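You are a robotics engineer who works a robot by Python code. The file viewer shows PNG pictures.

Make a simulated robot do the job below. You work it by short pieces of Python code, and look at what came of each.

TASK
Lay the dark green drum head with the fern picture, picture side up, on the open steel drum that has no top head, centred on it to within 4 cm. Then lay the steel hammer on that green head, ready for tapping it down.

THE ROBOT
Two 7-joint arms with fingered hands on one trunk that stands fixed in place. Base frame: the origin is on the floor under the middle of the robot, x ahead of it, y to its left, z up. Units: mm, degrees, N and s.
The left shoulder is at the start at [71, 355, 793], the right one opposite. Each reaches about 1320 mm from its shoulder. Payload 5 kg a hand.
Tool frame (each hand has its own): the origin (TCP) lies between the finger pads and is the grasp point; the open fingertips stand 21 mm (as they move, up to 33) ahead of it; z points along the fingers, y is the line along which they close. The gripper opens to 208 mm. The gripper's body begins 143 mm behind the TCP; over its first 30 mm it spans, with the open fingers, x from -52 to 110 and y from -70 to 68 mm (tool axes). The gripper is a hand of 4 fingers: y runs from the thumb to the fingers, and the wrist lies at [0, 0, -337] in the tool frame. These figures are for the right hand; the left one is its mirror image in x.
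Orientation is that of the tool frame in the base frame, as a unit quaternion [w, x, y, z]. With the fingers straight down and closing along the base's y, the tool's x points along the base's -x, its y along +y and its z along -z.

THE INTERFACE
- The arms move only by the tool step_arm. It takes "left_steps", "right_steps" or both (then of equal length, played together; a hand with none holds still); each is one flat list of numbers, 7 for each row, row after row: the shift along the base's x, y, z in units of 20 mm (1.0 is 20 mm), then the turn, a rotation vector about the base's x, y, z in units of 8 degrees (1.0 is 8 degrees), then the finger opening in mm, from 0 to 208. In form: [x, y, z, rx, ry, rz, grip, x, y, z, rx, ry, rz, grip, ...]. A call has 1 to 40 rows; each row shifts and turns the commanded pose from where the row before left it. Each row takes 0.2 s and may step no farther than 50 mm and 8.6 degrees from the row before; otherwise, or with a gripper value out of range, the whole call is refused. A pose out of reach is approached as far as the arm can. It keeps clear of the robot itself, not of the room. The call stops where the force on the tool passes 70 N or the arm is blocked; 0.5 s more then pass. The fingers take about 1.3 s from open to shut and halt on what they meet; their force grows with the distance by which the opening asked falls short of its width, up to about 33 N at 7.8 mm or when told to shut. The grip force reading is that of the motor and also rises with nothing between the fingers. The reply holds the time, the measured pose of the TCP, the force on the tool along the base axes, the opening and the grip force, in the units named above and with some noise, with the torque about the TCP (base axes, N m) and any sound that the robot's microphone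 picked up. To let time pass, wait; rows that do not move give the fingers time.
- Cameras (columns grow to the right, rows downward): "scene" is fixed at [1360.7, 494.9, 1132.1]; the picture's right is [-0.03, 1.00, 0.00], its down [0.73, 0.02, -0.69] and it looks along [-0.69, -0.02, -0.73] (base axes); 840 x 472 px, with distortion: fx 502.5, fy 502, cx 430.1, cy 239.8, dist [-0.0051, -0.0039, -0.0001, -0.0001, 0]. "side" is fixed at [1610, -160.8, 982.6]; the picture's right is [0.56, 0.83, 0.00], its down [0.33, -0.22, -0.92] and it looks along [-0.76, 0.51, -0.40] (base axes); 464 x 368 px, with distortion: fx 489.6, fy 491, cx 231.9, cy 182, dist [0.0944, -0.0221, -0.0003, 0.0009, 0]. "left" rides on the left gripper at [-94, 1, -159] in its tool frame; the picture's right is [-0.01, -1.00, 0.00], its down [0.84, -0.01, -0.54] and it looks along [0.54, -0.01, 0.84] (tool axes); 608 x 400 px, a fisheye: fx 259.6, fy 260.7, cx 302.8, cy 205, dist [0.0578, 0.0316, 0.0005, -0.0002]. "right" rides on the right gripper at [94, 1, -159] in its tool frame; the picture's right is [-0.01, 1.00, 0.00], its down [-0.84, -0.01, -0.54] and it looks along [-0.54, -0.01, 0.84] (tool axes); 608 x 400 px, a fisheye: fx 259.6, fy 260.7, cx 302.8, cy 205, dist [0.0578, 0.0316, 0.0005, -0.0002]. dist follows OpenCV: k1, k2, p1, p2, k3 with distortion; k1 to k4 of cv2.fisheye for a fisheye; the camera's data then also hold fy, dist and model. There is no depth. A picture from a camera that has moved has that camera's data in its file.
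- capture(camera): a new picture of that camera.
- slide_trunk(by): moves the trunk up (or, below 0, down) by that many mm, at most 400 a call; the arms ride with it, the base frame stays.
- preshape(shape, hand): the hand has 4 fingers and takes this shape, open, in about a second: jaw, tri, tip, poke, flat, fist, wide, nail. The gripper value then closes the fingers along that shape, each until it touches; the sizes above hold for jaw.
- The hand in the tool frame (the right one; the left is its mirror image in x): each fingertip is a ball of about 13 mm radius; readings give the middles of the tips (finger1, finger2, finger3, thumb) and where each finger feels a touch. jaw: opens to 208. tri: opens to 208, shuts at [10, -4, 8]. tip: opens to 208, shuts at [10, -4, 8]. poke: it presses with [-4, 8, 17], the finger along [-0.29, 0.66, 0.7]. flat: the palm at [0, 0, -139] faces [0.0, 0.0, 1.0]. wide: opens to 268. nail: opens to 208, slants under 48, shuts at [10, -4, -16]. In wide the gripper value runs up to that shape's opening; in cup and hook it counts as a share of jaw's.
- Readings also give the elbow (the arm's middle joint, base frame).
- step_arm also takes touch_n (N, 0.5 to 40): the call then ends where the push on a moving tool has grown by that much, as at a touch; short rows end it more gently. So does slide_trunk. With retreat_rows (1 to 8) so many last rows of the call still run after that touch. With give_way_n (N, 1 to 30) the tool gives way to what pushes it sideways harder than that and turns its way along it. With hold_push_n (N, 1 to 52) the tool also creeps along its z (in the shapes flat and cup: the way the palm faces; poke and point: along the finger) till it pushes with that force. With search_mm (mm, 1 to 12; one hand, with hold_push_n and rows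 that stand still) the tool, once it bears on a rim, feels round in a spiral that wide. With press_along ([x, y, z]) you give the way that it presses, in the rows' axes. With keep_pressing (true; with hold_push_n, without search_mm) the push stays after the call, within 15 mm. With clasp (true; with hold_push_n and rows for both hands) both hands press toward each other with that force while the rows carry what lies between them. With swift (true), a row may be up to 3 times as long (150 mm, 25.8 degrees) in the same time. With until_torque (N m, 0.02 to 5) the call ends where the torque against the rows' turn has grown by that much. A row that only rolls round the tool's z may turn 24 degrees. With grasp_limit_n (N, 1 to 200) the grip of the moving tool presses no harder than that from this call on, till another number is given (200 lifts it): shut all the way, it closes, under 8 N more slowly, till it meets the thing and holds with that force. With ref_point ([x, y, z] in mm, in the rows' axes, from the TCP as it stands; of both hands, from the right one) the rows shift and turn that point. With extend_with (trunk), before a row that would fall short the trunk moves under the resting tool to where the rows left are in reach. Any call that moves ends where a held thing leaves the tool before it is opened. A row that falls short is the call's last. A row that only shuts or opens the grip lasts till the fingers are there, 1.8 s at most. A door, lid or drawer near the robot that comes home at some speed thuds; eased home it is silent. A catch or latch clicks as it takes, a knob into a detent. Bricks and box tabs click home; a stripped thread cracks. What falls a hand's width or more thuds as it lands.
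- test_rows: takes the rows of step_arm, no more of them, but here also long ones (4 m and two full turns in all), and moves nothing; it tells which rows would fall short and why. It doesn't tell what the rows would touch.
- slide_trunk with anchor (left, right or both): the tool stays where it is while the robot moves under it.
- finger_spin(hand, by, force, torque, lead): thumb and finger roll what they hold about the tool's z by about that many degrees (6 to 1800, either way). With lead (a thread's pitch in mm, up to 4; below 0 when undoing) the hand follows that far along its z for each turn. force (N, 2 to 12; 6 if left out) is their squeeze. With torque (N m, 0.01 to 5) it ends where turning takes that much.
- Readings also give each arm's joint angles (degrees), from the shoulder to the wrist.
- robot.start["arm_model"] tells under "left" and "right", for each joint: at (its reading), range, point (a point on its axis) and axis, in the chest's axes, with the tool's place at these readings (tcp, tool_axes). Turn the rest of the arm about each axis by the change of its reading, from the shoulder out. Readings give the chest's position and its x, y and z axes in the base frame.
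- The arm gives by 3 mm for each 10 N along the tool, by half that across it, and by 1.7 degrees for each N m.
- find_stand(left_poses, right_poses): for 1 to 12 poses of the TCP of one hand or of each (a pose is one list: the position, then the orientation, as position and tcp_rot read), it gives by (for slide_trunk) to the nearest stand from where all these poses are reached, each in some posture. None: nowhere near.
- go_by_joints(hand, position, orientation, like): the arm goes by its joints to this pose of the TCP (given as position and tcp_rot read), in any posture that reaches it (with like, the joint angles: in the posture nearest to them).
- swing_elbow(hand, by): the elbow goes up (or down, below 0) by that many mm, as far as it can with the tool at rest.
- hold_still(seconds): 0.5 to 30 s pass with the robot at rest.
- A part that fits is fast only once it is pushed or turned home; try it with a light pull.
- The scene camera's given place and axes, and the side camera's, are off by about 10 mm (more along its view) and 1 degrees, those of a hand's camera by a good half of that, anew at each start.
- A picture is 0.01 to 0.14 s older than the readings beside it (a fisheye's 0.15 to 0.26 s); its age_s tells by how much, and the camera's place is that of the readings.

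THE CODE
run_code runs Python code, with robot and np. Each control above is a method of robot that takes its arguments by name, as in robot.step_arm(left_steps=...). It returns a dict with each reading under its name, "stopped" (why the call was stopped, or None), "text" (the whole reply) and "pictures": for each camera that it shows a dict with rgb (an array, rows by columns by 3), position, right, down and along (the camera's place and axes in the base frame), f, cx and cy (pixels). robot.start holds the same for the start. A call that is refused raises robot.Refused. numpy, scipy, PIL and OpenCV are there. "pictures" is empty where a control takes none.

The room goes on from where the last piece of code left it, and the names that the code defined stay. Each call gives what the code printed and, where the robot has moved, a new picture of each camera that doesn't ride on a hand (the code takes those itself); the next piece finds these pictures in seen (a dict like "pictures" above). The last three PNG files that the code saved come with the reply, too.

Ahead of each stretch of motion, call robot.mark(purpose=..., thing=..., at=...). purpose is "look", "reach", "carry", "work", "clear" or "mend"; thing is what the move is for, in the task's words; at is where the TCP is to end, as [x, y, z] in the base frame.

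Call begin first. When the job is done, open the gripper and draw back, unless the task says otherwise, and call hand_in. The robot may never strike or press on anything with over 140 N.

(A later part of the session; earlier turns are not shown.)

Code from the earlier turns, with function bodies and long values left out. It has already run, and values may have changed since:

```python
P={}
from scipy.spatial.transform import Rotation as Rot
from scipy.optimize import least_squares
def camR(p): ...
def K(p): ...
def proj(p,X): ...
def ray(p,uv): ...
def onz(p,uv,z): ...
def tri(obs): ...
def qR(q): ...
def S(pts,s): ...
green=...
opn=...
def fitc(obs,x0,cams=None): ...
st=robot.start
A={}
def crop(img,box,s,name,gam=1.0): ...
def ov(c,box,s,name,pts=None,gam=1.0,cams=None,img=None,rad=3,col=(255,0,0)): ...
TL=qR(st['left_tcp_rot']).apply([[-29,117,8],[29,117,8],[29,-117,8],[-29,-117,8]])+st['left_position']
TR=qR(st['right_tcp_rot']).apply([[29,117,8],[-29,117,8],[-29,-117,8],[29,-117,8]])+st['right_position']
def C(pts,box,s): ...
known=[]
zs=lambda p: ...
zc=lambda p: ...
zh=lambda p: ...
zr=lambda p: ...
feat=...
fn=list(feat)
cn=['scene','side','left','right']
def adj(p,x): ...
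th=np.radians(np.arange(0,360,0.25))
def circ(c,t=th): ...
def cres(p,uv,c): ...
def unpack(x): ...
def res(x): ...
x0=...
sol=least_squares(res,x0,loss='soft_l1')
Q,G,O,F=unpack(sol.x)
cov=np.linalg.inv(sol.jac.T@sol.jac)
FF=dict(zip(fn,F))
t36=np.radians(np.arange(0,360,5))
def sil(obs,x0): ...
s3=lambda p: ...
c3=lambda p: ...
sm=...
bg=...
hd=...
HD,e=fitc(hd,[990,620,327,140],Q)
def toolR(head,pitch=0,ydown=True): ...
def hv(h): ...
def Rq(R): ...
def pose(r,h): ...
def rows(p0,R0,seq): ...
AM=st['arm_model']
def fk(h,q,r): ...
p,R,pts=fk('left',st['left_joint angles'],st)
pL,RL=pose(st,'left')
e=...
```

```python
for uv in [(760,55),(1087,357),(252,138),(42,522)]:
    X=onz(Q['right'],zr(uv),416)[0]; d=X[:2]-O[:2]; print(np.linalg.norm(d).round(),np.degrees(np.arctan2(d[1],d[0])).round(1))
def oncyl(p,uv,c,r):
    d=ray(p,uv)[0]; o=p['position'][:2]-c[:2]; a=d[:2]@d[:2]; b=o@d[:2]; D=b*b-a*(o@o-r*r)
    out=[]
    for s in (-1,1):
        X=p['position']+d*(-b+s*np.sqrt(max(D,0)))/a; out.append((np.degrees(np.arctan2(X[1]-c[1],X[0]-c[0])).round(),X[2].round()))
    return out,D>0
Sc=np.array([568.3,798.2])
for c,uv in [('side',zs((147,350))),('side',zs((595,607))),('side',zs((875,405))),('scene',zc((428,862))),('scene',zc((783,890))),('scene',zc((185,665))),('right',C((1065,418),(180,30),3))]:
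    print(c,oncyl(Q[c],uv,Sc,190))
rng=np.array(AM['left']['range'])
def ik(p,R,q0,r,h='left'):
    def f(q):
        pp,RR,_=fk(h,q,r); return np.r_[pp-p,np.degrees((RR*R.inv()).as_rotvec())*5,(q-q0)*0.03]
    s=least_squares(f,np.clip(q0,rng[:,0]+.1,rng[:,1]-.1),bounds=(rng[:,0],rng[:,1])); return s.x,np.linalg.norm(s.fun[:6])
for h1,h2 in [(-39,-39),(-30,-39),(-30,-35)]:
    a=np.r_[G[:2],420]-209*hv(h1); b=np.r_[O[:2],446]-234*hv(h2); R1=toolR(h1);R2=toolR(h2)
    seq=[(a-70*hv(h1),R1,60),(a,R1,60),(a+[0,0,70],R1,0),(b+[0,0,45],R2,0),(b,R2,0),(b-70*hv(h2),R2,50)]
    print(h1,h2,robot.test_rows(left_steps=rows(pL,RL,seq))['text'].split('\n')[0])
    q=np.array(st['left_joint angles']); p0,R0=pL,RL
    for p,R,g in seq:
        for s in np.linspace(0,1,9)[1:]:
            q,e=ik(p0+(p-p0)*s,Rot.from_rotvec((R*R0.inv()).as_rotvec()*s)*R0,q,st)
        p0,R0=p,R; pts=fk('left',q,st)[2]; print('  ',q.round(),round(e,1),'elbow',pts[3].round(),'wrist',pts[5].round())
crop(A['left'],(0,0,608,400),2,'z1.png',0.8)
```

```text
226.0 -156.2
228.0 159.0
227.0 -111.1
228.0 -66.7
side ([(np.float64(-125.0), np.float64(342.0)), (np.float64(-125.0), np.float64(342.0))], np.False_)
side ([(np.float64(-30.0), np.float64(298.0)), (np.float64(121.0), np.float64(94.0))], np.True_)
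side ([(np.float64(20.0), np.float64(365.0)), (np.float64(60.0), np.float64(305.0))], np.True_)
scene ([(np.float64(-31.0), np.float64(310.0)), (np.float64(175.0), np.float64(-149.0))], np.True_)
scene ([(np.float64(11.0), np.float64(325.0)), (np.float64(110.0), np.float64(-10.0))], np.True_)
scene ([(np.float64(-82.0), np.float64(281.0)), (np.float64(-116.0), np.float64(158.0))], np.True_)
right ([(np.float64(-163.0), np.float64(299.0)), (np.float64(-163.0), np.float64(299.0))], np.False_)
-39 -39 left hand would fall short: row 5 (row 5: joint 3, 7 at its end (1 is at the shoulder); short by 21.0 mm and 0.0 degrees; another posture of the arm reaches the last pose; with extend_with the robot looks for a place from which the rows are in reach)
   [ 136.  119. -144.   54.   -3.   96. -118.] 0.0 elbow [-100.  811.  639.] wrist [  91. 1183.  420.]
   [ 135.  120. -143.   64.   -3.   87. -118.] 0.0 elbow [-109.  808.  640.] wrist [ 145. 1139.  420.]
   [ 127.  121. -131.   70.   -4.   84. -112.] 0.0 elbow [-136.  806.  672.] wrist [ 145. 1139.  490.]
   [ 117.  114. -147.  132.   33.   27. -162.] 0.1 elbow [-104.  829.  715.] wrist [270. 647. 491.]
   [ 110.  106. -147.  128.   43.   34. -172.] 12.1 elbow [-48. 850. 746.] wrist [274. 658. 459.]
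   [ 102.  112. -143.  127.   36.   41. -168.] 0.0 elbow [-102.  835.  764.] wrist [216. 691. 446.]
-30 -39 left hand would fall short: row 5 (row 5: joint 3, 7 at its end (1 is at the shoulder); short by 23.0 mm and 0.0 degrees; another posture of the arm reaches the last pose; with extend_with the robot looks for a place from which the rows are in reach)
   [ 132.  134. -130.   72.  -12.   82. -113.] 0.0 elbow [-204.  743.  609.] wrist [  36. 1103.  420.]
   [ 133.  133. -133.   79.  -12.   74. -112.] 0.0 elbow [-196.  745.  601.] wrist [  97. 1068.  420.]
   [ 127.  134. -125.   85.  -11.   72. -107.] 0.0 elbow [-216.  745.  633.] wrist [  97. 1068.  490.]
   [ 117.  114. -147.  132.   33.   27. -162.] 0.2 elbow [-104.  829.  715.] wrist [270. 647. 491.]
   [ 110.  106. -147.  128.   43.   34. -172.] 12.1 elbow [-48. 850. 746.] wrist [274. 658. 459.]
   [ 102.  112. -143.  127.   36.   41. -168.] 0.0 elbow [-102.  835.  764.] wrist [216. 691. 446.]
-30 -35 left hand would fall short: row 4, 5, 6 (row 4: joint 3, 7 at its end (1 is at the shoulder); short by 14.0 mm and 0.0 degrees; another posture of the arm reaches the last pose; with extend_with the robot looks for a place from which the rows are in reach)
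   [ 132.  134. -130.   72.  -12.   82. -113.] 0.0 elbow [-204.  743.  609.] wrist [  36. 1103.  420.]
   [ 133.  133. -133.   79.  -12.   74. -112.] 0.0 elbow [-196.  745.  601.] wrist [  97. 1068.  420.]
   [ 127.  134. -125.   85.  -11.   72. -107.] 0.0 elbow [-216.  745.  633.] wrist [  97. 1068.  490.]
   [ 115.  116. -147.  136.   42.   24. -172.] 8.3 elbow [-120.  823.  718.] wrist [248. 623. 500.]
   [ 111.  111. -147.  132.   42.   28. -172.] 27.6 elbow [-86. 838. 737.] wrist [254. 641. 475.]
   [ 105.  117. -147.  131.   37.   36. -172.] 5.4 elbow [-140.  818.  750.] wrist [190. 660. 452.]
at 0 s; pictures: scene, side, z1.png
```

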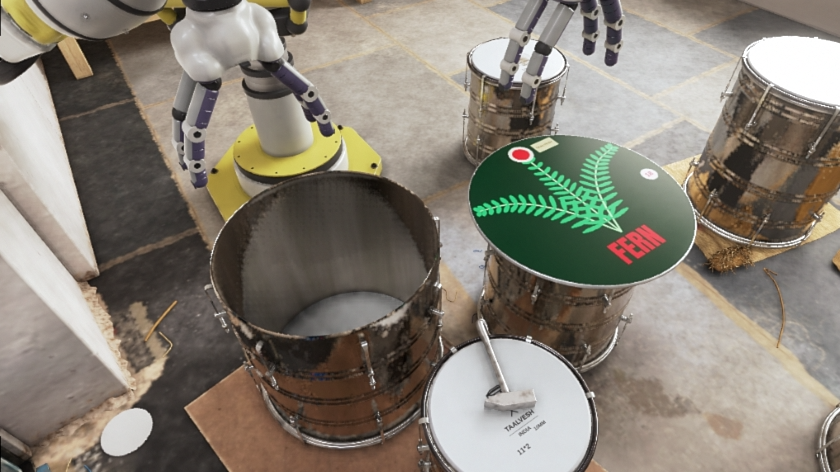

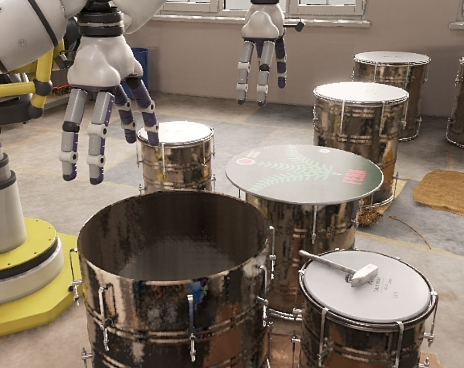

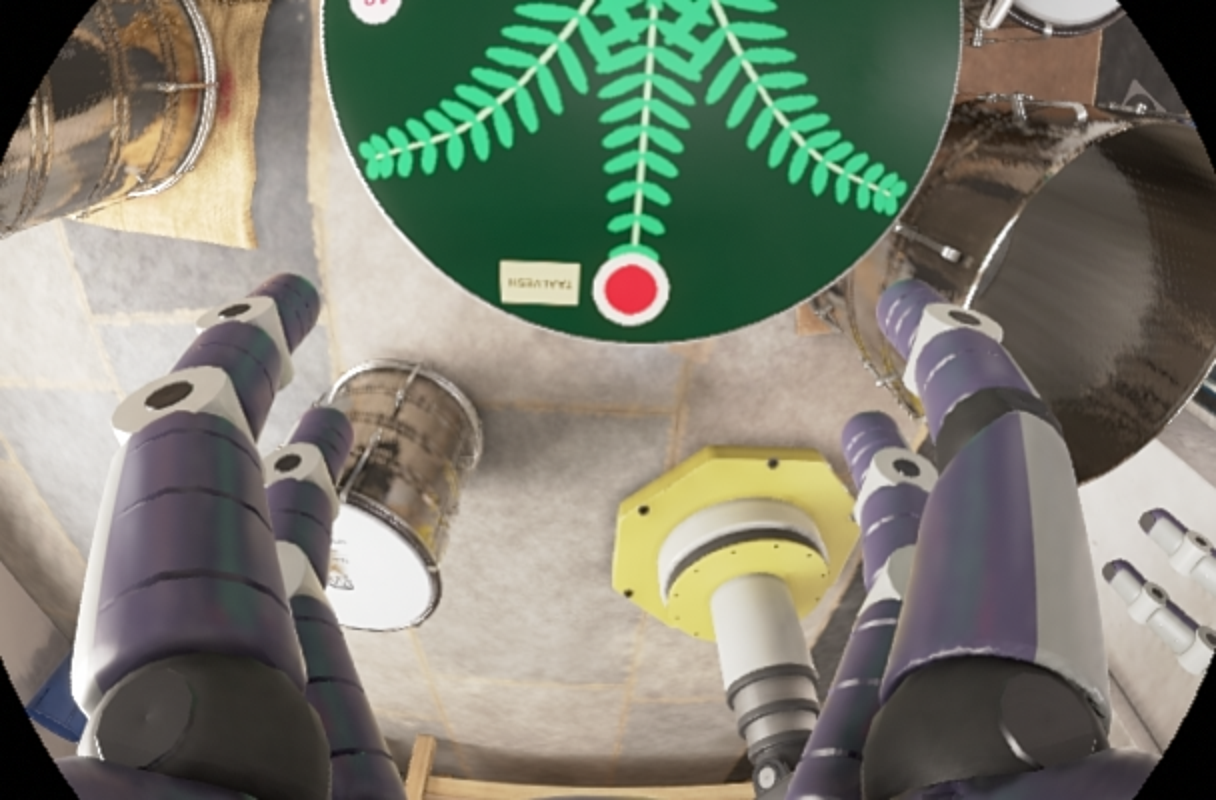

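```python
def ik2(p,R,q0,r,h='left',w=0.01):
    mid=rng.mean(1); half=(rng[:,1]-rng[:,0])/2
    def f(q):
        pp,RR,_=fk(h,q,r); return np.r_[pp-p,np.degrees((RR*R.inv()).as_rotvec())*5,(q-q0)*w,1.0*((q-mid)/half)**4]
    s=least_squares(f,np.clip(q0,rng[:,0]+.1,rng[:,1]-.1),bounds=(rng[:,0],rng[:,1])); return s.x,np.linalg.norm(s.fun[:6])
q00=np.array(st['left_joint angles'])
def jpath(qa,qb,n,r,pa=None,Ra=None,pb=None,Rb=None):
    out=[]
    for s in np.linspace(0,1,n+1)[1:]:
        p,R,_=fk('left',qa+(qb-qa)*s,r); out.append((p,R))
    return out
for h1,h2 in [(-40,-40),(-25,-40),(-10,-38),(-20,-22)]:
    a=np.r_[G[:2],420]-209*hv(h1); b=np.r_[O[:2],446]-234*hv(h2); R1=toolR(h1,0,False);R2=toolR(h2,0,False)
    seq=[(a-70*hv(h1),R1,60),(a,R1,60),(a+[0,0,70],R1,0),(b+[0,0,45],R2,0),(b,R2,0),(b-70*hv(h2),R2,50)]
    q=np.array([100,125,-100,70,-30,85,62.]); qs=[]
    print(h1,h2)
    for p,R,g in seq:
        q,e=ik2(p,R,q,st); qs.append(q); pts=fk('left',q,st)[2]; print('  ',q.round(),round(e,1),'elbow',pts[3].round(),'wrist',pts[5].round())
    jp=jpath(q00,qs[0],8,st)
    print('   path',[p.round().tolist() for p,R in jp])
    full=[(p,R,60) for p,R in jp[:-1]]+seq
    print(robot.test_rows(left_steps=rows(pL,RL,full))['text'].split('\n')[0])
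```

```text
-40 -40
   [ 148.  124. -137.   51.  -19.  100.   71.] 0.0 elbow [-91. 791. 582.] wrist [  98. 1191.  420.]
   [ 146.  125. -138.   62.  -18.   90.   71.] 0.0 elbow [-105.  784.  581.] wrist [ 151. 1146.  420.]
   [ 133.  123. -131.   69.  -10.   86.   72.] 0.0 elbow [-130.  799.  642.] wrist [ 151. 1146.  490.]
   [  90.  104. -128.  131.   52.   37.    2.] 0.0 elbow [-27. 856. 790.] wrist [277. 655. 491.]
   [  67.   97. -113.  127.   59.   46.   -7.] 0.0 elbow [ 41. 865. 797.] wrist [277. 655. 446.]
   [  53.  102. -105.  126.   54.   54.   -3.] 0.0 elbow [ 19. 861. 840.] wrist [223. 700. 446.]
   path [[411.0, 802.0, 669.0], [378.0, 858.0, 668.0], [346.0, 903.0, 650.0], [321.0, 938.0, 617.0], [307.0, 962.0, 572.0], [308.0, 975.0, 520.0], [325.0, 978.0, 468.0], [356.0, 975.0, 420.0]]
every row is in reach
-25 -40
   [ 120.  134. -133.   80.    1.   74.   58.] 0.0 elbow [-239.  740.  666.] wrist [  11. 1056.  420.]
   [ 117.  129. -136.   86.    8.   67.   52.] 0.0 elbow [-213.  766.  688.] wrist [  75. 1026.  420.]
   [ 101.  127. -127.   92.   19.   67.   49.] 0.0 elbow [-210.  781.  776.] wrist [  75. 1026.  490.]
   [  78.  102. -118.  131.   56.   40.   -1.] 0.0 elbow [ -5. 860. 809.] wrist [277. 655. 491.]
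   [  61.   97. -108.  127.   60.   46.   -7.] 0.0 elbow [ 47. 865. 800.] wrist [277. 655. 446.]
   [  49.  102. -102.  126.   55.   55.   -4.] 0.0 elbow [ 25. 862. 843.] wrist [223. 700. 446.]
   path [[409.0, 764.0, 648.0], [382.0, 789.0, 641.0], [361.0, 813.0, 628.0], [343.0, 838.0, 609.0], [328.0, 863.0, 580.0], [318.0, 886.0, 539.0], [313.0, 904.0, 486.0], [317.0, 913.0, 420.0]]
every row is in reach
-10 -38
   [ 100.  137. -138.  103.   29.   59.   30.] 0.0 elbow [-287.  719.  776.] wrist [-37. 902. 420.]
   [  88.  123. -138.  105.   50.   62.   14.] 0.0 elbow [-187.  795.  827.] wrist [ 32. 890. 420.]
   [  66.  122. -123.  111.   59.   69.   11.] 0.0 elbow [-140.  802.  921.] wrist [ 32. 890. 490.]
   [  61.  101. -105.  133.   64.   43.  -10.] 0.0 elbow [ 19. 862. 827.] wrist [264. 639. 491.]
   [ 51.  96. -99. 129.  65.  48. -13.] 0.0 elbow [ 56. 866. 804.] wrist [264. 639. 446.]
   [ 41. 101. -97. 128.  59.  56. -10.] 0.0 elbow [ 37. 862. 847.] wrist [209. 682. 446.]
   path [[398.0, 725.0, 626.0], [372.0, 713.0, 610.0], [358.0, 709.0, 601.0], [352.0, 718.0, 592.0], [348.0, 743.0, 577.0], [338.0, 778.0, 548.0], [321.0, 816.0, 496.0], [295.0, 844.0, 420.0]]
every row is in reach
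-20 -22
   [ 112.  136. -134.   88.   10.   68.   50.] 0.0 elbow [-264.  730.  706.] wrist [  -9. 1006.  420.]
   [ 108.  129. -137.   93.   21.   62.   41.] 0.0 elbow [-222.  770.  737.] wrist [ 56. 982. 420.]
   [  89.  126. -126.   98.   33.   64.   36.] 0.0 elbow [-201.  785.  833.] wrist [ 56. 982. 490.]
   [  65.   91. -122.  144.   90.   60.  -49.] 13.4 elbow [ 78. 865. 764.] wrist [190. 511. 473.]
   [  47.   87. -108.  142.   91.   63.  -51.] 0.0 elbow [ 98. 862. 738.] wrist [185. 502. 446.]
   [  32.   92. -102.  142.   81.   68.  -47.] 0.0 elbow [ 71. 866. 772.] wrist [120. 528. 446.]
   path [[406.0, 751.0, 641.0], [380.0, 764.0, 629.0], [362.0, 779.0, 617.0], [348.0, 799.0, 601.0], [336.0, 824.0, 577.0], [325.0, 851.0, 540.0], [315.0, 875.0, 489.0], [307.0, 891.0, 420.0]]
left hand would fall short: row 11 (row 11: joint 4 at its end (1 is at the shoulder); short by 47.0 mm and 0.0 degrees; another posture of the arm reaches the last pose; with extend_with the robot looks for a place from which the rows are in reach)
at 0 s; pictures: scene, side
```

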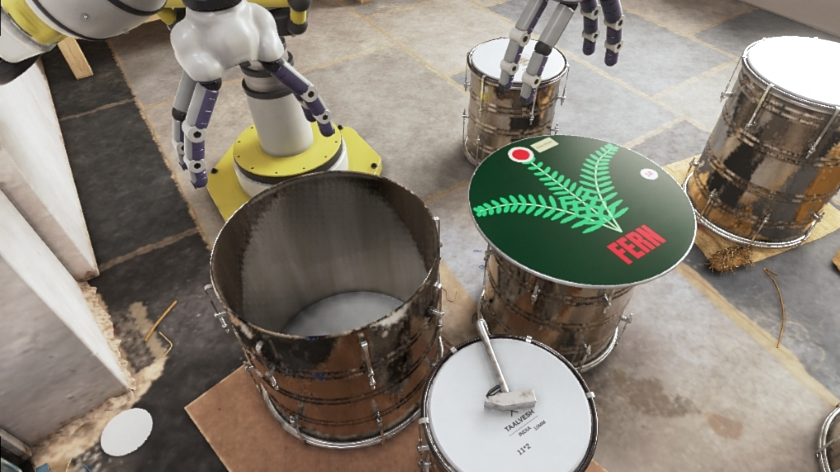

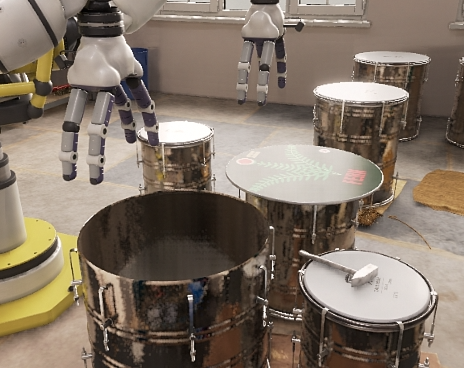

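```python
from scipy.spatial.transform import Slerp
def resample(path,v=45.,w=8.2,ramp=2.0):
    ps=np.array([p for p,R,g in path]); Rs=Rot.concatenate([R for p,R,g in path]); gs=np.array([g for p,R,g in path],float)
    d=np.maximum(np.linalg.norm(np.diff(ps,axis=0),axis=1)/v,np.degrees((Rs[1:]*Rs[:-1].inv()).magnitude())/w)+1e-6
    c=np.r_[0,np.cumsum(d)]; L=c[-1]; n=max(1,int(np.ceil(L+ramp)))
    while True:
        k=np.arange(n)+.5; sp=np.minimum(1,np.minimum(k,n-k)/max(ramp,1e-3))
        if sp.sum()>=L: break
        n+=1
    u=np.clip(np.cumsum(sp)/sp.sum()*L,0,L); sl=Slerp(c,Rs)
    return [(np.array([np.interp(x,c,ps[:,i]) for i in range(3)]),sl(x),float(np.interp(x,c,gs))) for x in u]
def sm(x): x=np.clip(x,0,1); return x*x*(3-2*x)
def show(r,h='left'):
    print('stopped',r['stopped'],'t',r['time_s'])
    p,R=pose(r,h); M=R.as_matrix()
    print(p,'z',M[:,2].round(3).tolist(),'y',M[:,1].round(3).tolist())
    for k in r:
        if k.startswith(h+'_') and k not in (h+'_position',h+'_tcp_rot'): print(' ',k,r[k])
    print('  chest',r.get('chest position'))
h1=-30; R1=toolR(h1,0,False); pre=np.r_[G[:2],420]-278*hv(h1)
qpre,e=ik2(pre,R1,np.array([125,134,-133,72,-5,82,62.]),st); print(qpre,e)
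p_0,R_0,_=fk('left',q00,st)
path=[]
for s in np.linspace(0,1,101):
    p,R,_=fk('left',q00+(qpre-q00)*s,st)
    p=p+(pL-p_0)*(1-s)-hv(h1)*28*np.sin(np.pi*s**3)+np.array([0,0,-22])*np.sin(np.pi*s)
    R=Rot.from_rotvec((RL*R_0.inv()).as_rotvec()*(1-s))*R
    path.append((p,R,208-(208-50)*sm(s/0.6)))
seq=resample(path)
def handpts(p,R,g):
    y=g/2+13; L=[]
    for sx in(-1,1):
        for sy in(-1,1):
            L+=[[29*sx,y*sy,8],[29*sx,y*sy,-30],[29*sx,(y+25)*sy*.9,-85],[45*sx,60*sy,-150],[45*sx,60*sy,-200]]
    L+=[[-100,0,-159]]
    return R.apply(L)+p
def dcyl(X,c,r,z0,z1):
    a=np.maximum(np.linalg.norm(X[:,:2]-c[:2],axis=1)-r,0); b=np.maximum(np.maximum(z0-X[:,2],X[:,2]-z1),0); return np.hypot(a,b).min()
print(len(seq),[int(dcyl(handpts(*s),G,233,416,424)) for s in seq])
rr=rows(pL,RL,seq)
t=robot.test_rows(left_steps=rr)['text']; print(t)
if 'every row is in reach' in t and min(dcyl(handpts(*s),G,233,416,424) for s in seq)>30:
    robot.mark(purpose='reach',thing='dark green drum head',at=[float(v) for v in pre])
    r=robot.step_arm(left_steps=rr); show(r); print(r['text'])
    cl=robot.capture(camera='left'); pl=cl['pictures']['left']; crop(pl['rgb'],(0,0,608,400),2,'z1.png',0.8)
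```

```text
[ 126.2  130.4 -133.6   72.    -3.9   81.4   62.1] 0.0032612714478973516
28 [217, 211, 204, 197, 191, 186, 182, 178, 175, 171, 167, 160, 149, 137, 127, 119, 111, 105, 99, 95, 91, 87, 81, 71, 63, 54, 51, 51]
every row is in reach
left fingertips at the last pose, as now bent (base frame): [[322.0, 907.0, 538.0], [351.0, 957.0, 538.0], [352.0, 957.0, 304.0], [322.0, 907.0, 304.0]]
stopped None t 6.1
[330.2 936.  420.6] z [0.866, -0.5, 0.006] y [-0.006, 0.002, 1.0]
  left_contact_force [0.2, -0.1, 0.0]
  left_ft_torque [0.03, 0.02, -0.02]
  left_width 50.3
  left_gripper_force 0.1
  left_shape jaw
  left_fingertips [[-29.0, 37.1, 8.2], [29.4, 36.1, 8.2], [28.7, -38.1, 8.3], [-29.9, -37.7, 8.0]]
  left_joint angles [75.1, 104.3, -137.5, 71.8, 46.7, 95.2, 29.0]
  left_elbow [-26.8, 855.3, 813.3]
  chest [53.3, -0.2, 795.8]
time_s: 6.1
left_position: [330.2, 936.0, 420.6]
left_tcp_rot: [0.614, 0.611, 0.352, 0.355]
left_contact_force: [0.2, -0.1, 0.0]
left_ft_torque: [0.03, 0.02, -0.02]
left_width: 50.3
left_gripper_force: 0.1
left_shape: jaw
left_fingertips: [[-29.0, 37.1, 8.2], [29.4, 36.1, 8.2], [28.7, -38.1, 8.3], [-29.9, -37.7, 8.0]]
left_joint angles: [75.1, 104.3, -137.5, 71.8, 46.7, 95.2, 29.0]
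left_elbow: [-26.8, 855.3, 813.3]
right_position: [649.0, 185.9, 625.4]
right_tcp_rot: [0.0, -0.319, 0.948, 0.001]
right_contact_force: [-0.5, -0.1, 0.1]
right_ft_torque: [-0.02, 0.01, 0.02]
right_width: 207.9
right_gripper_force: 0.2
right_shape: jaw
right_fingertips: [[28.8, 116.5, 9.1], [-28.7, 115.8, 9.3], [-28.5, -115.8, 9.0], [29.0, -116.8, 7.3]]
right_joint angles: [98.2, -9.3, -64.8, 77.8, 80.3, -114.2, -43.0]
right_elbow: [567.5, -239.3, 776.1]
left joints allow a turn about the tool's z of: [260.0, -140.0]
trunk travel left (down, up): [-175.0, 446.0]
chest position: [53.3, -0.2, 795.8]
chest axes: [[0.9786, 0.0001, -0.2057], [-0.0001, 1.0, 0.0001], [0.2057, -0.0001, 0.9786]]
at 6 s; pictures: scene, side, z1.png
```

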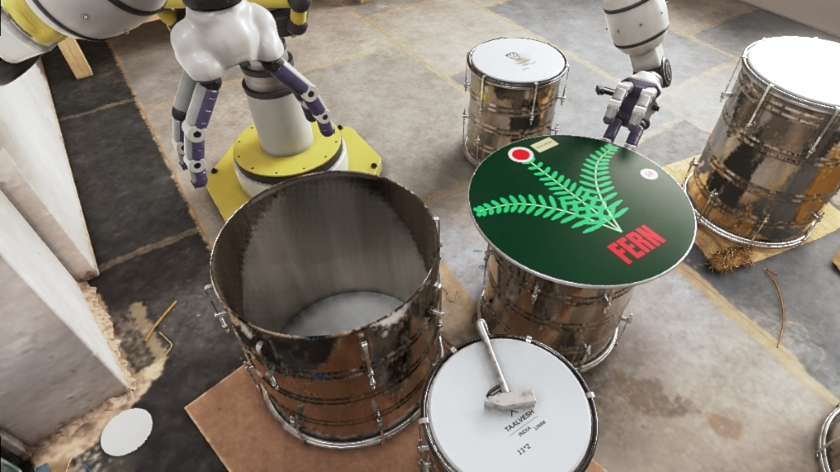

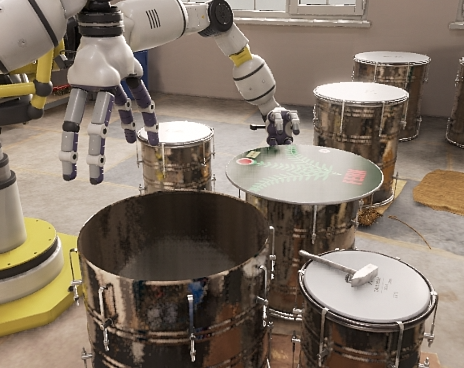

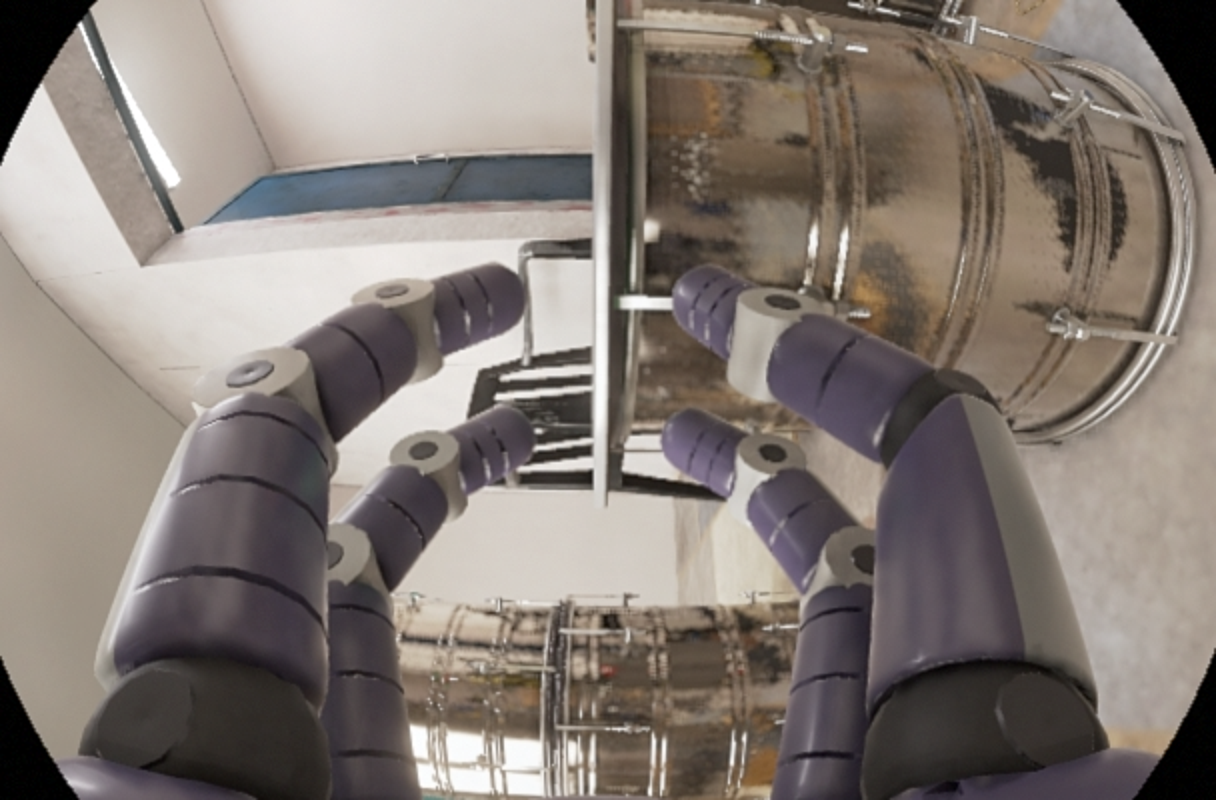

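```python
r_pre=r
# left camera in its tool frame, corrected
def tocam(p,pp,R,inv=True):
    q=dict(p)
    if inv:
        q['position']=R.inv().apply(p['position']-pp)
        for k in('right','down','along'): q[k]=R.inv().apply(p[k])
    else:
        q['position']=R.apply(p['position'])+pp
        for k in('right','down','along'): q[k]=R.apply(p[k])
    return q
LT=tocam(Q['left'],pL,RL); RT=tocam(Q['right'],*pose(st,'right')); print(LT['position'])
LT0=tocam(P['left'],pL,RL)
def onx(p,uv,x):
    d=ray(p,uv); return p['position']+d*((x-p['position'][0])/d[:,0])[:,None]
for cam in (LT,LT0):
  for hw in (14,17):
    print('hw',hw)
    print(' 50: DIP',onx(cam,S([(390,291),(783,302)],2),-29-hw).round().tolist(),onx(cam,S([(423,450),(772,453)],2),29-hw).round().tolist(),'PIP',onx(cam,S([(250,374)],2),-29-hw-2).round().tolist(),onx(cam,S([(333,553),(866,558)],2),29-hw-2).round().tolist())
    print(' 208: DIP',onx(cam,S([(235,311),(964,317)],2),-29-hw).round().tolist(),onx(cam,S([(287,463),(906,467)],2),29-hw).round().tolist(),'PIP',onx(cam,S([(168,395)],2),-29-hw-2).round().tolist())
  print(' tips',onx(cam,S([(494,293),(702,295)],2),-29).round().tolist(),onx(cam,S([(507,432),(689,435)],2),29).round().tolist())
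imL=np.mean([robot.capture(camera='left')['pictures']['left']['rgb'].astype(float) for i in range(4)],0)
crop(imL,(160,100,450,310),5,'z1.png',0.8)
crop(seen['scene']['rgb'],(580,50,690,170),8,'z2.png',0.7)
crop(seen['side']['rgb'],(235,85,320,165),10,'z3.png',0.7)
```

```text
[ -91.1   -2.1 -159.9]
hw 14
 50: DIP [[-43.0, 60.0, -21.0], [-43.0, -52.0, -28.0]] [[15.0, 60.0, -20.0], [15.0, -61.0, -20.0]] PIP [[-45.0, 72.0, -75.0]] [[13.0, 72.0, -71.0], [13.0, -76.0, -71.0]]
 208: DIP [[-43.0, 108.0, -32.0], [-43.0, -111.0, -30.0]] [[15.0, 110.0, -30.0], [15.0, -111.0, -29.0]] PIP [[-45.0, 89.0, -84.0]]
hw 17
 50: DIP [[-46.0, 56.0, -30.0], [-46.0, -49.0, -36.0]] [[12.0, 58.0, -24.0], [12.0, -60.0, -24.0]] PIP [[-48.0, 68.0, -80.0]] [[10.0, 70.0, -74.0], [10.0, -74.0, -74.0]]
 208: DIP [[-46.0, 102.0, -40.0], [-46.0, -104.0, -38.0]] [[12.0, 107.0, -34.0], [12.0, -108.0, -33.0]] PIP [[-48.0, 83.0, -88.0]]
 tips [[-29.0, 37.0, 14.0], [-29.0, -37.0, 14.0]] [[29.0, 36.0, 11.0], [29.0, -37.0, 10.0]]
hw 14
 50: DIP [[-43.0, 69.0, -8.0], [-43.0, -52.0, -16.0]] [[15.0, 66.0, -14.0], [15.0, -60.0, -13.0]] PIP [[-45.0, 83.0, -67.0]] [[13.0, 79.0, -67.0], [13.0, -75.0, -66.0]]
 208: DIP [[-43.0, 122.0, -20.0], [-43.0, -117.0, -18.0]] [[15.0, 118.0, -25.0], [15.0, -111.0, -23.0]] PIP [[-45.0, 101.0, -76.0]]
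hw 17
 50: DIP [[-46.0, 65.0, -17.0], [-46.0, -49.0, -24.0]] [[12.0, 65.0, -18.0], [12.0, -58.0, -17.0]] PIP [[-48.0, 78.0, -72.0]] [[10.0, 76.0, -69.0], [10.0, -73.0, -69.0]]
 208: DIP [[-46.0, 115.0, -28.0], [-46.0, -110.0, -26.0]] [[12.0, 115.0, -28.0], [12.0, -108.0, -26.0]] PIP [[-48.0, 95.0, -81.0]]
 tips [[-29.0, 43.0, 27.0], [-29.0, -36.0, 27.0]] [[29.0, 42.0, 18.0], [29.0, -35.0, 18.0]]
at 6 s; pictures: z1.png, z2.png, z3.png
```

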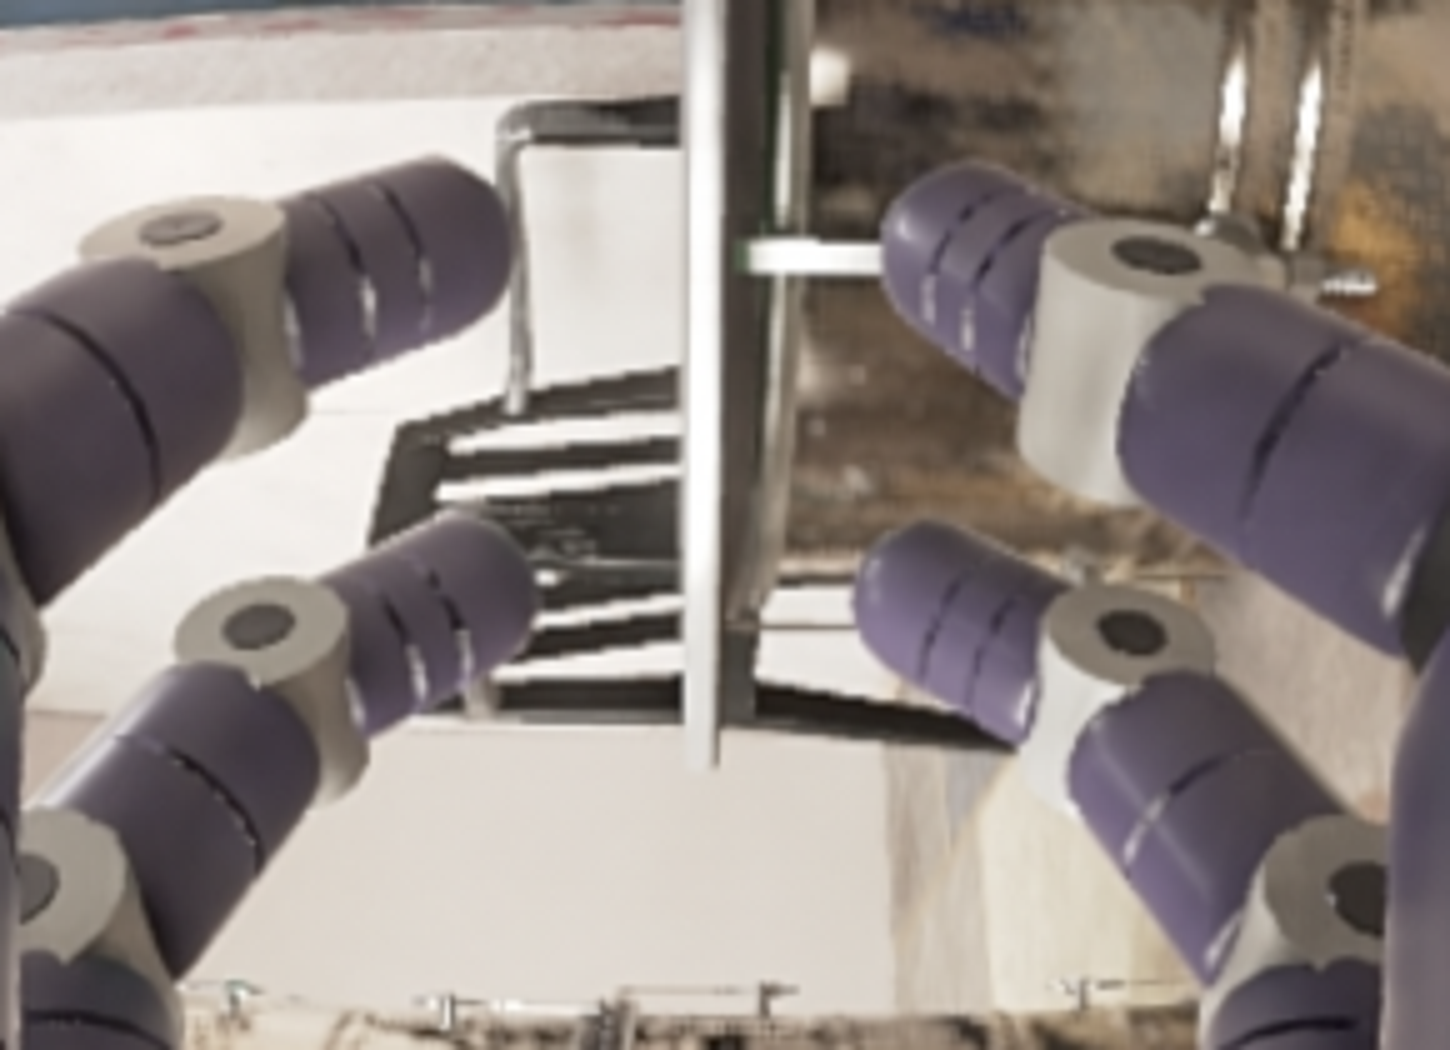

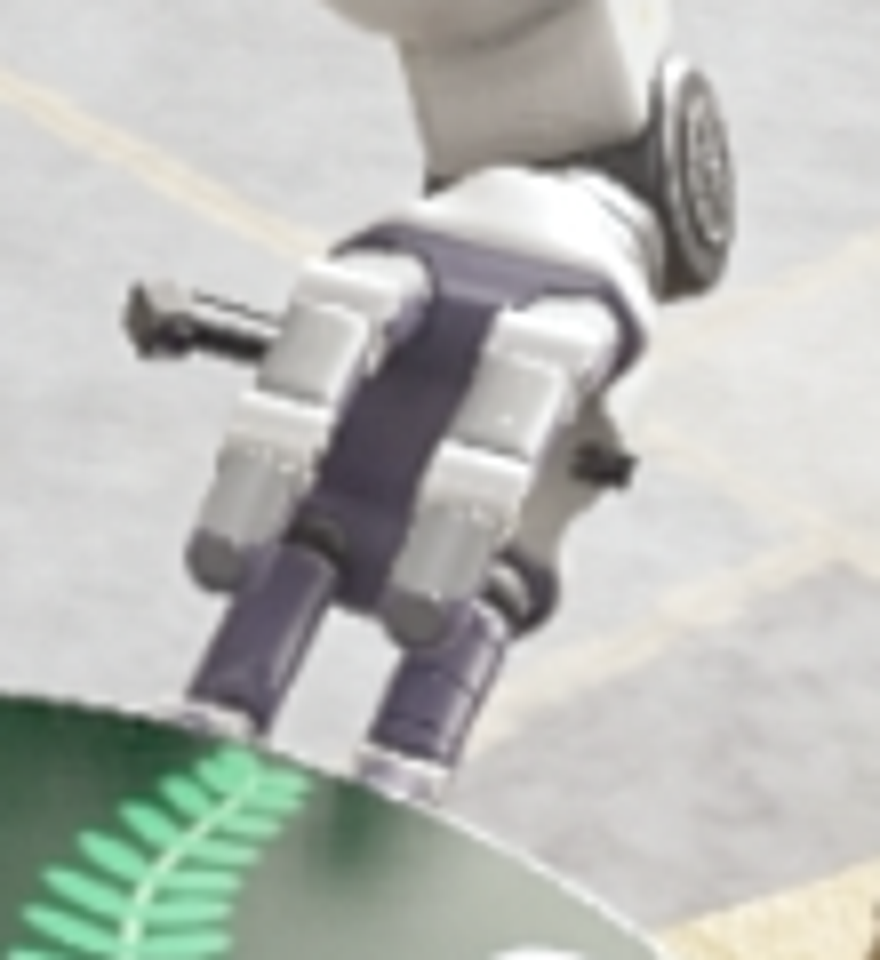

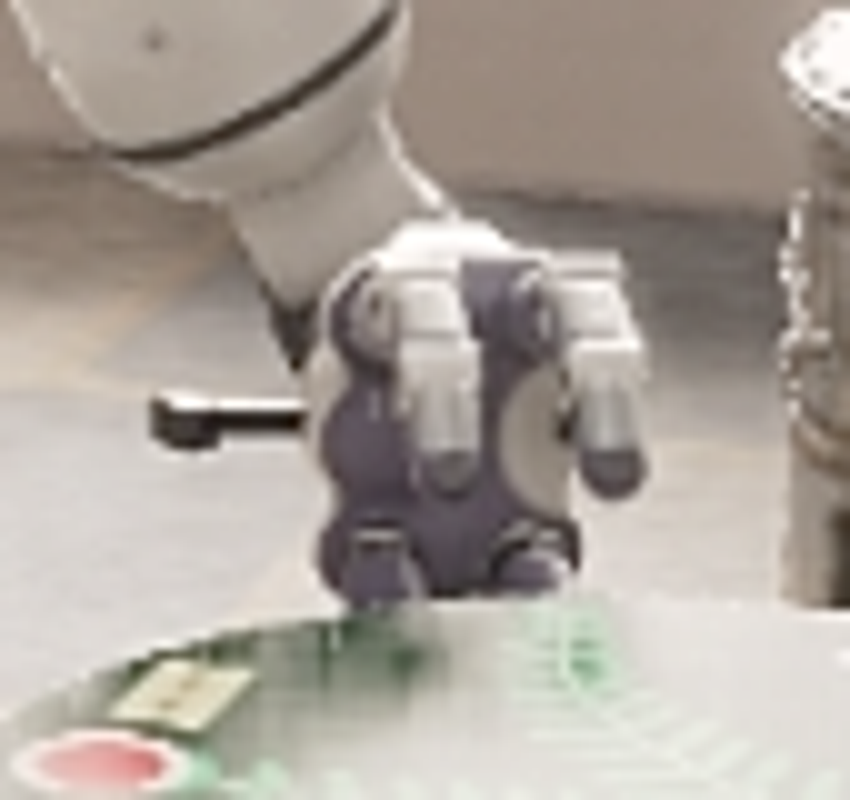

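```python
for nm,uv in [('slab1 base',(195,550)),('slab1 base2',(160,562)),('slab2 base',(265,780)),('slab2 b2',(60,892)),('slab2 b3',(165,570)),('wood leg',(172,155))]:
    print(nm,onz(Q['scene'],S(uv,2),0)[0])
for nm,uv in [('r corner',(310,105)),('r corner2',(200,150)),('r top',(283,0))]:
    print(nm,onz(Q['right'],S(uv,2),0)[0])
# verticals from these bases
pts=[]
for uv in [(195,550),(265,780)]:
    b=onz(Q['scene'],S(uv,2),0)[0]; pts+=[b+[0,0,z] for z in range(0,900,100)]
ov('scene',(0,0,420,472),2,'z1.png',np.array(pts),cams=Q,img=seen['scene']['rgb'])
qR0=np.array(r['right_joint angles']); pR,RR=pose(r,'right')
hR=67; RRa=toolR(hR,0,False); aR=np.r_[G[:2],420]-223*hv(hR)
hR2=55; RRb=toolR(hR2,0,False); bR=np.r_[O[:2]+[-19,-2],446]-223*hv(hR2)
q=qR0.copy(); p0,R0=pR,RR
for p,R in [(aR-55*hv(hR),RRa),(aR,RRa),(aR+[0,0,80],RRa),(bR+[0,0,55],RRb),(bR,RRb),(bR-60*hv(hR2),RRb)]:
    for s in np.linspace(0,1,7)[1:]:
        q,e=ik2(p0+(p-p0)*s,Rot.from_rotvec((R*R0.inv()).as_rotvec()*s)*R0,q,r,'right',w=0.03)
    p0,R0=p,R; pts=fk('right',q,r)[2]; print('  ',q.round(),round(e,1),'elbow',pts[3].round(),'wrist',pts[5].round())
seqR=[(aR-55*hv(hR),RRa,50),(aR,RRa,50),(aR+[0,0,80],RRa,0),(bR+[0,0,55],RRb,0),(bR,RRb,0),(bR-60*hv(hR2),RRb,30)]
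print(robot.test_rows(right_steps=rows(pR,RR,seqR))['text'])
```

```text
slab1 base [ 441.5 -498.9    0. ]
slab1 base2 [ 464.4 -539.8    0. ]
slab2 base [ 801.1 -243.7    0. ]
slab2 b2 [ 940.  -420.7    0. ]
slab2 b3 [ 479.  -525.2    0. ]
wood leg [ -706.3 -1093.3     0. ]
r corner [ 805.  -241.2    0. ]
r corner2 [ 964.8 -396.5    0. ]
r top [ 690.5 -353.     0. ]
   [ 20. -14. -67.  91.  -2. -18.   4.] 0.0 elbow [ 158. -197.  313.] wrist [329. 229. 420.]
   [ 25. -19. -69.  82. -10. -15.  15.] 0.0 elbow [ 197. -159.  337.] wrist [351. 280. 420.]
   [ 34. -18. -73.  89. -15. -25.  30.] 0.0 elbow [ 264. -162.  359.] wrist [351. 280. 500.]
   [ 28.  32. -59. 134.  -9. -27.  37.] 0.0 elbow [ 215. -596.  364.] wrist [ 374. -173.  501.]
   [ 23.  31. -58. 129. -12. -20.  37.] 0.0 elbow [ 179. -593.  352.] wrist [ 374. -173.  446.]
   [ 17.  37. -54. 134. -14. -17.  38.] 0.0 elbow [ 132. -640.  371.] wrist [ 339. -222.  446.]
every row is in reach
right fingertips at the last pose, as now bent (base frame): [[514.0, 78.0, 562.0], [562.0, 45.0, 562.0], [561.0, 45.0, 330.0], [513.0, 77.0, 329.0]]
at 6 s; pictures: scene, side, z1.png
```

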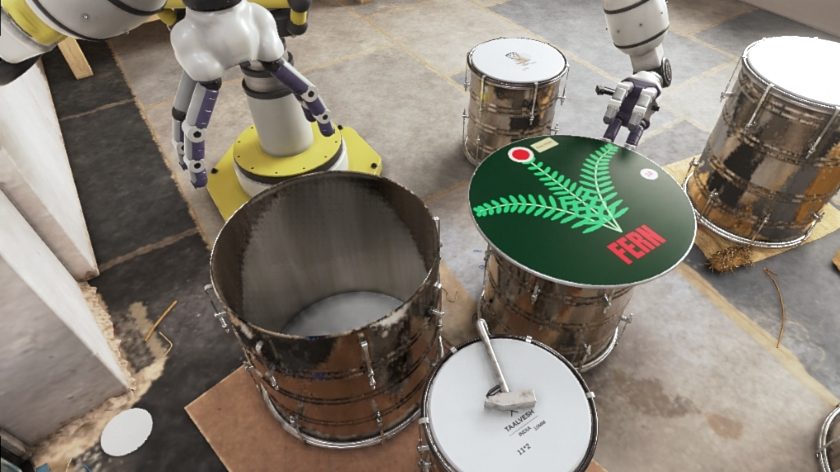

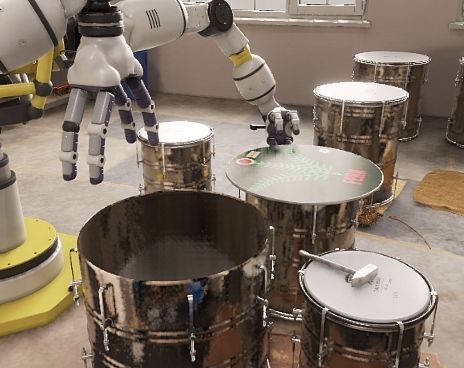

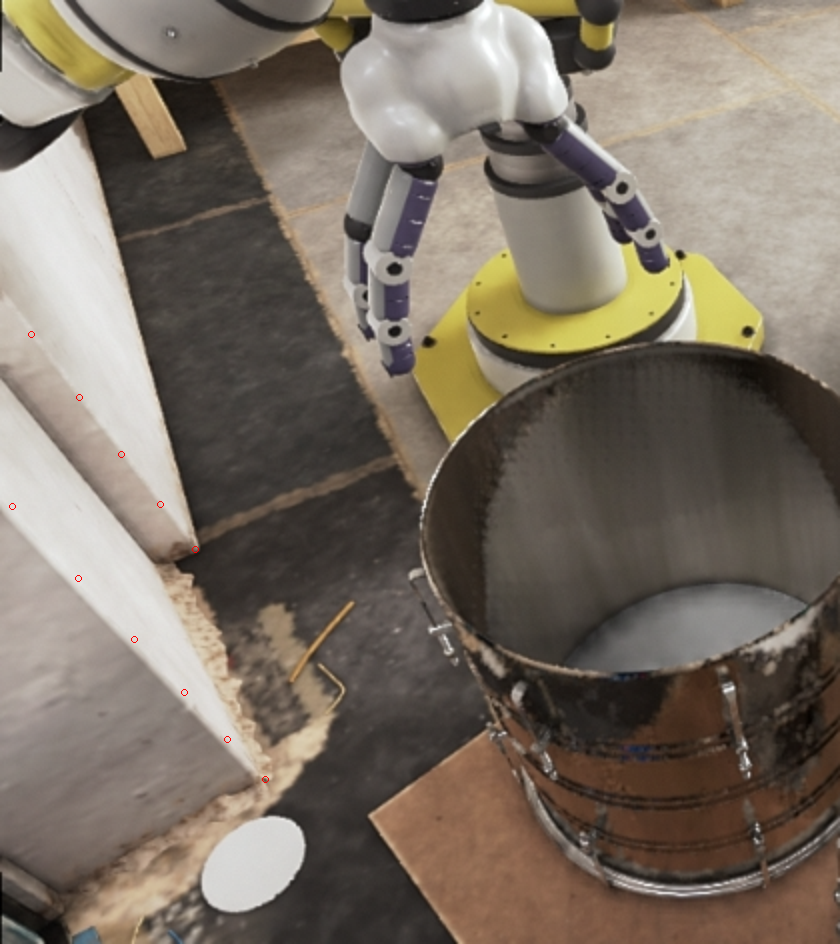

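```python
for uv in [(195,550),(160,400),(120,240),(85,125)]: print(onz(Q['scene'],S(uv,2),0)[0])
for uv in [(0,150),(100,137),(200,122)]: print(oncyl(Q['right'],S(uv,2),np.array([803,-243.]),1))
def jac(h,q,r):
    m=AM[h]; R=Rot.identity(); t=np.zeros(3); pts=[];axs=[]
    for i in range(7):
        a=np.array(m['axis'][i]);a/=np.linalg.norm(a); pt=np.array(m['point'][i]); pts.append(R.apply(pt)+t); axs.append(R.apply(a))
        Ri=Rot.from_rotvec(a*np.radians(q[i]-m['at'][i])); t=R.apply(pt-Ri.apply(pt))+t; R=R*Ri
    Cx=np.array(r['chest axes']).T; cp=np.array(r['chest position'])
    p=Cx@(R.apply(m['tcp'])+t)+cp; RR=Rot.from_matrix(Cx@R.as_matrix()@np.array(m['tool_axes']).T)
    pts=np.array(pts)@Cx.T+cp; axs=np.array(axs)@Cx.T
    return p,RR,pts,np.r_[np.cross(axs,p-pts).T/1000,axs.T]
def sim(h,q,seq,r,W=np.ones(7),qn=None,k=0,sub=2,it=2):
    q=np.array(q,float); out=[]; p0,R0,_,_=jac(h,q,r)
    for p1,R1,g in seq:
        for s in np.arange(1,sub+1)/sub:
            p=p0+(p1-p0)*s; R=Rot.from_rotvec((R1*R0.inv()).as_rotvec()*s)*R0
            for i in range(it):
                pp,RR,pts,J=jac(h,q,r); e=np.r_[(p-pp)/1000,(R*RR.inv()).as_rotvec()]
                Jp=(W[:,None]*J.T)@np.linalg.inv(J@(W[:,None]*J.T)+1e-6*np.eye(6))
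                dq=Jp@e
                if k and i==0: dq+=(np.eye(7)-Jp@J)@np.radians(qn-q)*k
                q=np.clip(q+np.degrees(dq),rng[:,0],rng[:,1])
        p0,R0=p1,R1; pp,RR,pts,J=jac(h,q,r); out.append((q.copy(),pts[3],pts[5],np.linalg.norm(pp-p1)))
    return out
seqL0=seq if len(seq)==28 else resample(path)
print('real',r['left_joint angles'],r['left_elbow'])
o=sim('left',q00,seqL0,r); print('minnorm',o[-1][0].round(),o[-1][1].round())
for nm,qn in [('mid',rng.mean(1)),('start',q00),('zero',np.zeros(7))]:
    for k in (.005,.02,.05,.2):
        o=sim('left',q00,seqL0,r,qn=qn,k=k); print(nm,k,o[-1][0].round(),o[-1][1].round())
```

```text
[ 441.5 -498.9    0. ]
[ 115.5 -712.6    0. ]
[ -365.  -1033.7     0. ]
[ -847.9 -1372.2     0. ]
([(np.float64(32.0), np.float64(493.0)), (np.float64(32.0), np.float64(493.0))], np.False_)
([(np.float64(32.0), np.float64(394.0)), (np.float64(32.0), np.float64(394.0))], np.False_)
([(np.float64(33.0), np.float64(253.0)), (np.float64(33.0), np.float64(253.0))], np.False_)
real [75.1, 104.3, -137.5, 71.8, 46.7, 95.2, 29.0] [-26.8, 855.3, 813.3]
minnorm [  76.  105. -138.   72.   46.   94.   29.] [-37. 854. 814.]
mid 0.005 [  72.  104. -136.   72.   48.   96.   28.] [-24. 856. 818.]
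mid 0.02 [  62.  102. -131.   72.   52.   98.   26.] [ -2. 860. 822.]
mid 0.05 [  51.  100. -124.   72.   55.  100.   24.] [ 18. 862. 825.]
mid 0.2 [  26.   98. -105.   72.   61.  104.   22.] [ 54. 865. 827.]
start 0.005 [  74.  105. -137.   72.   47.   95.   29.] [-32. 855. 815.]
start 0.02 [  69.  103. -135.   72.   49.   96.   28.] [-18. 857. 819.]
start 0.05 [  61.  102. -130.   72.   52.   98.   26.] [  1. 860. 823.]
start 0.2 [  34.   99. -111.   72.   59.  103.   23.] [ 44. 864. 827.]
zero 0.005 [  65.  102. -132.   72.   51.   97.   27.] [ -8. 859. 821.]
zero 0.02 [  41.   99. -117.   72.   58.  102.   23.] [ 34. 863. 827.]
zero 0.05 [ 18.  98. -99.  72.  62. 105.  21.] [ 63. 865. 827.]
zero 0.2 [-11.  98. -76.  72.  67. 109.  19.] [ 96. 865. 823.]
at 6 s; pictures: none, as the robot has not moved
```

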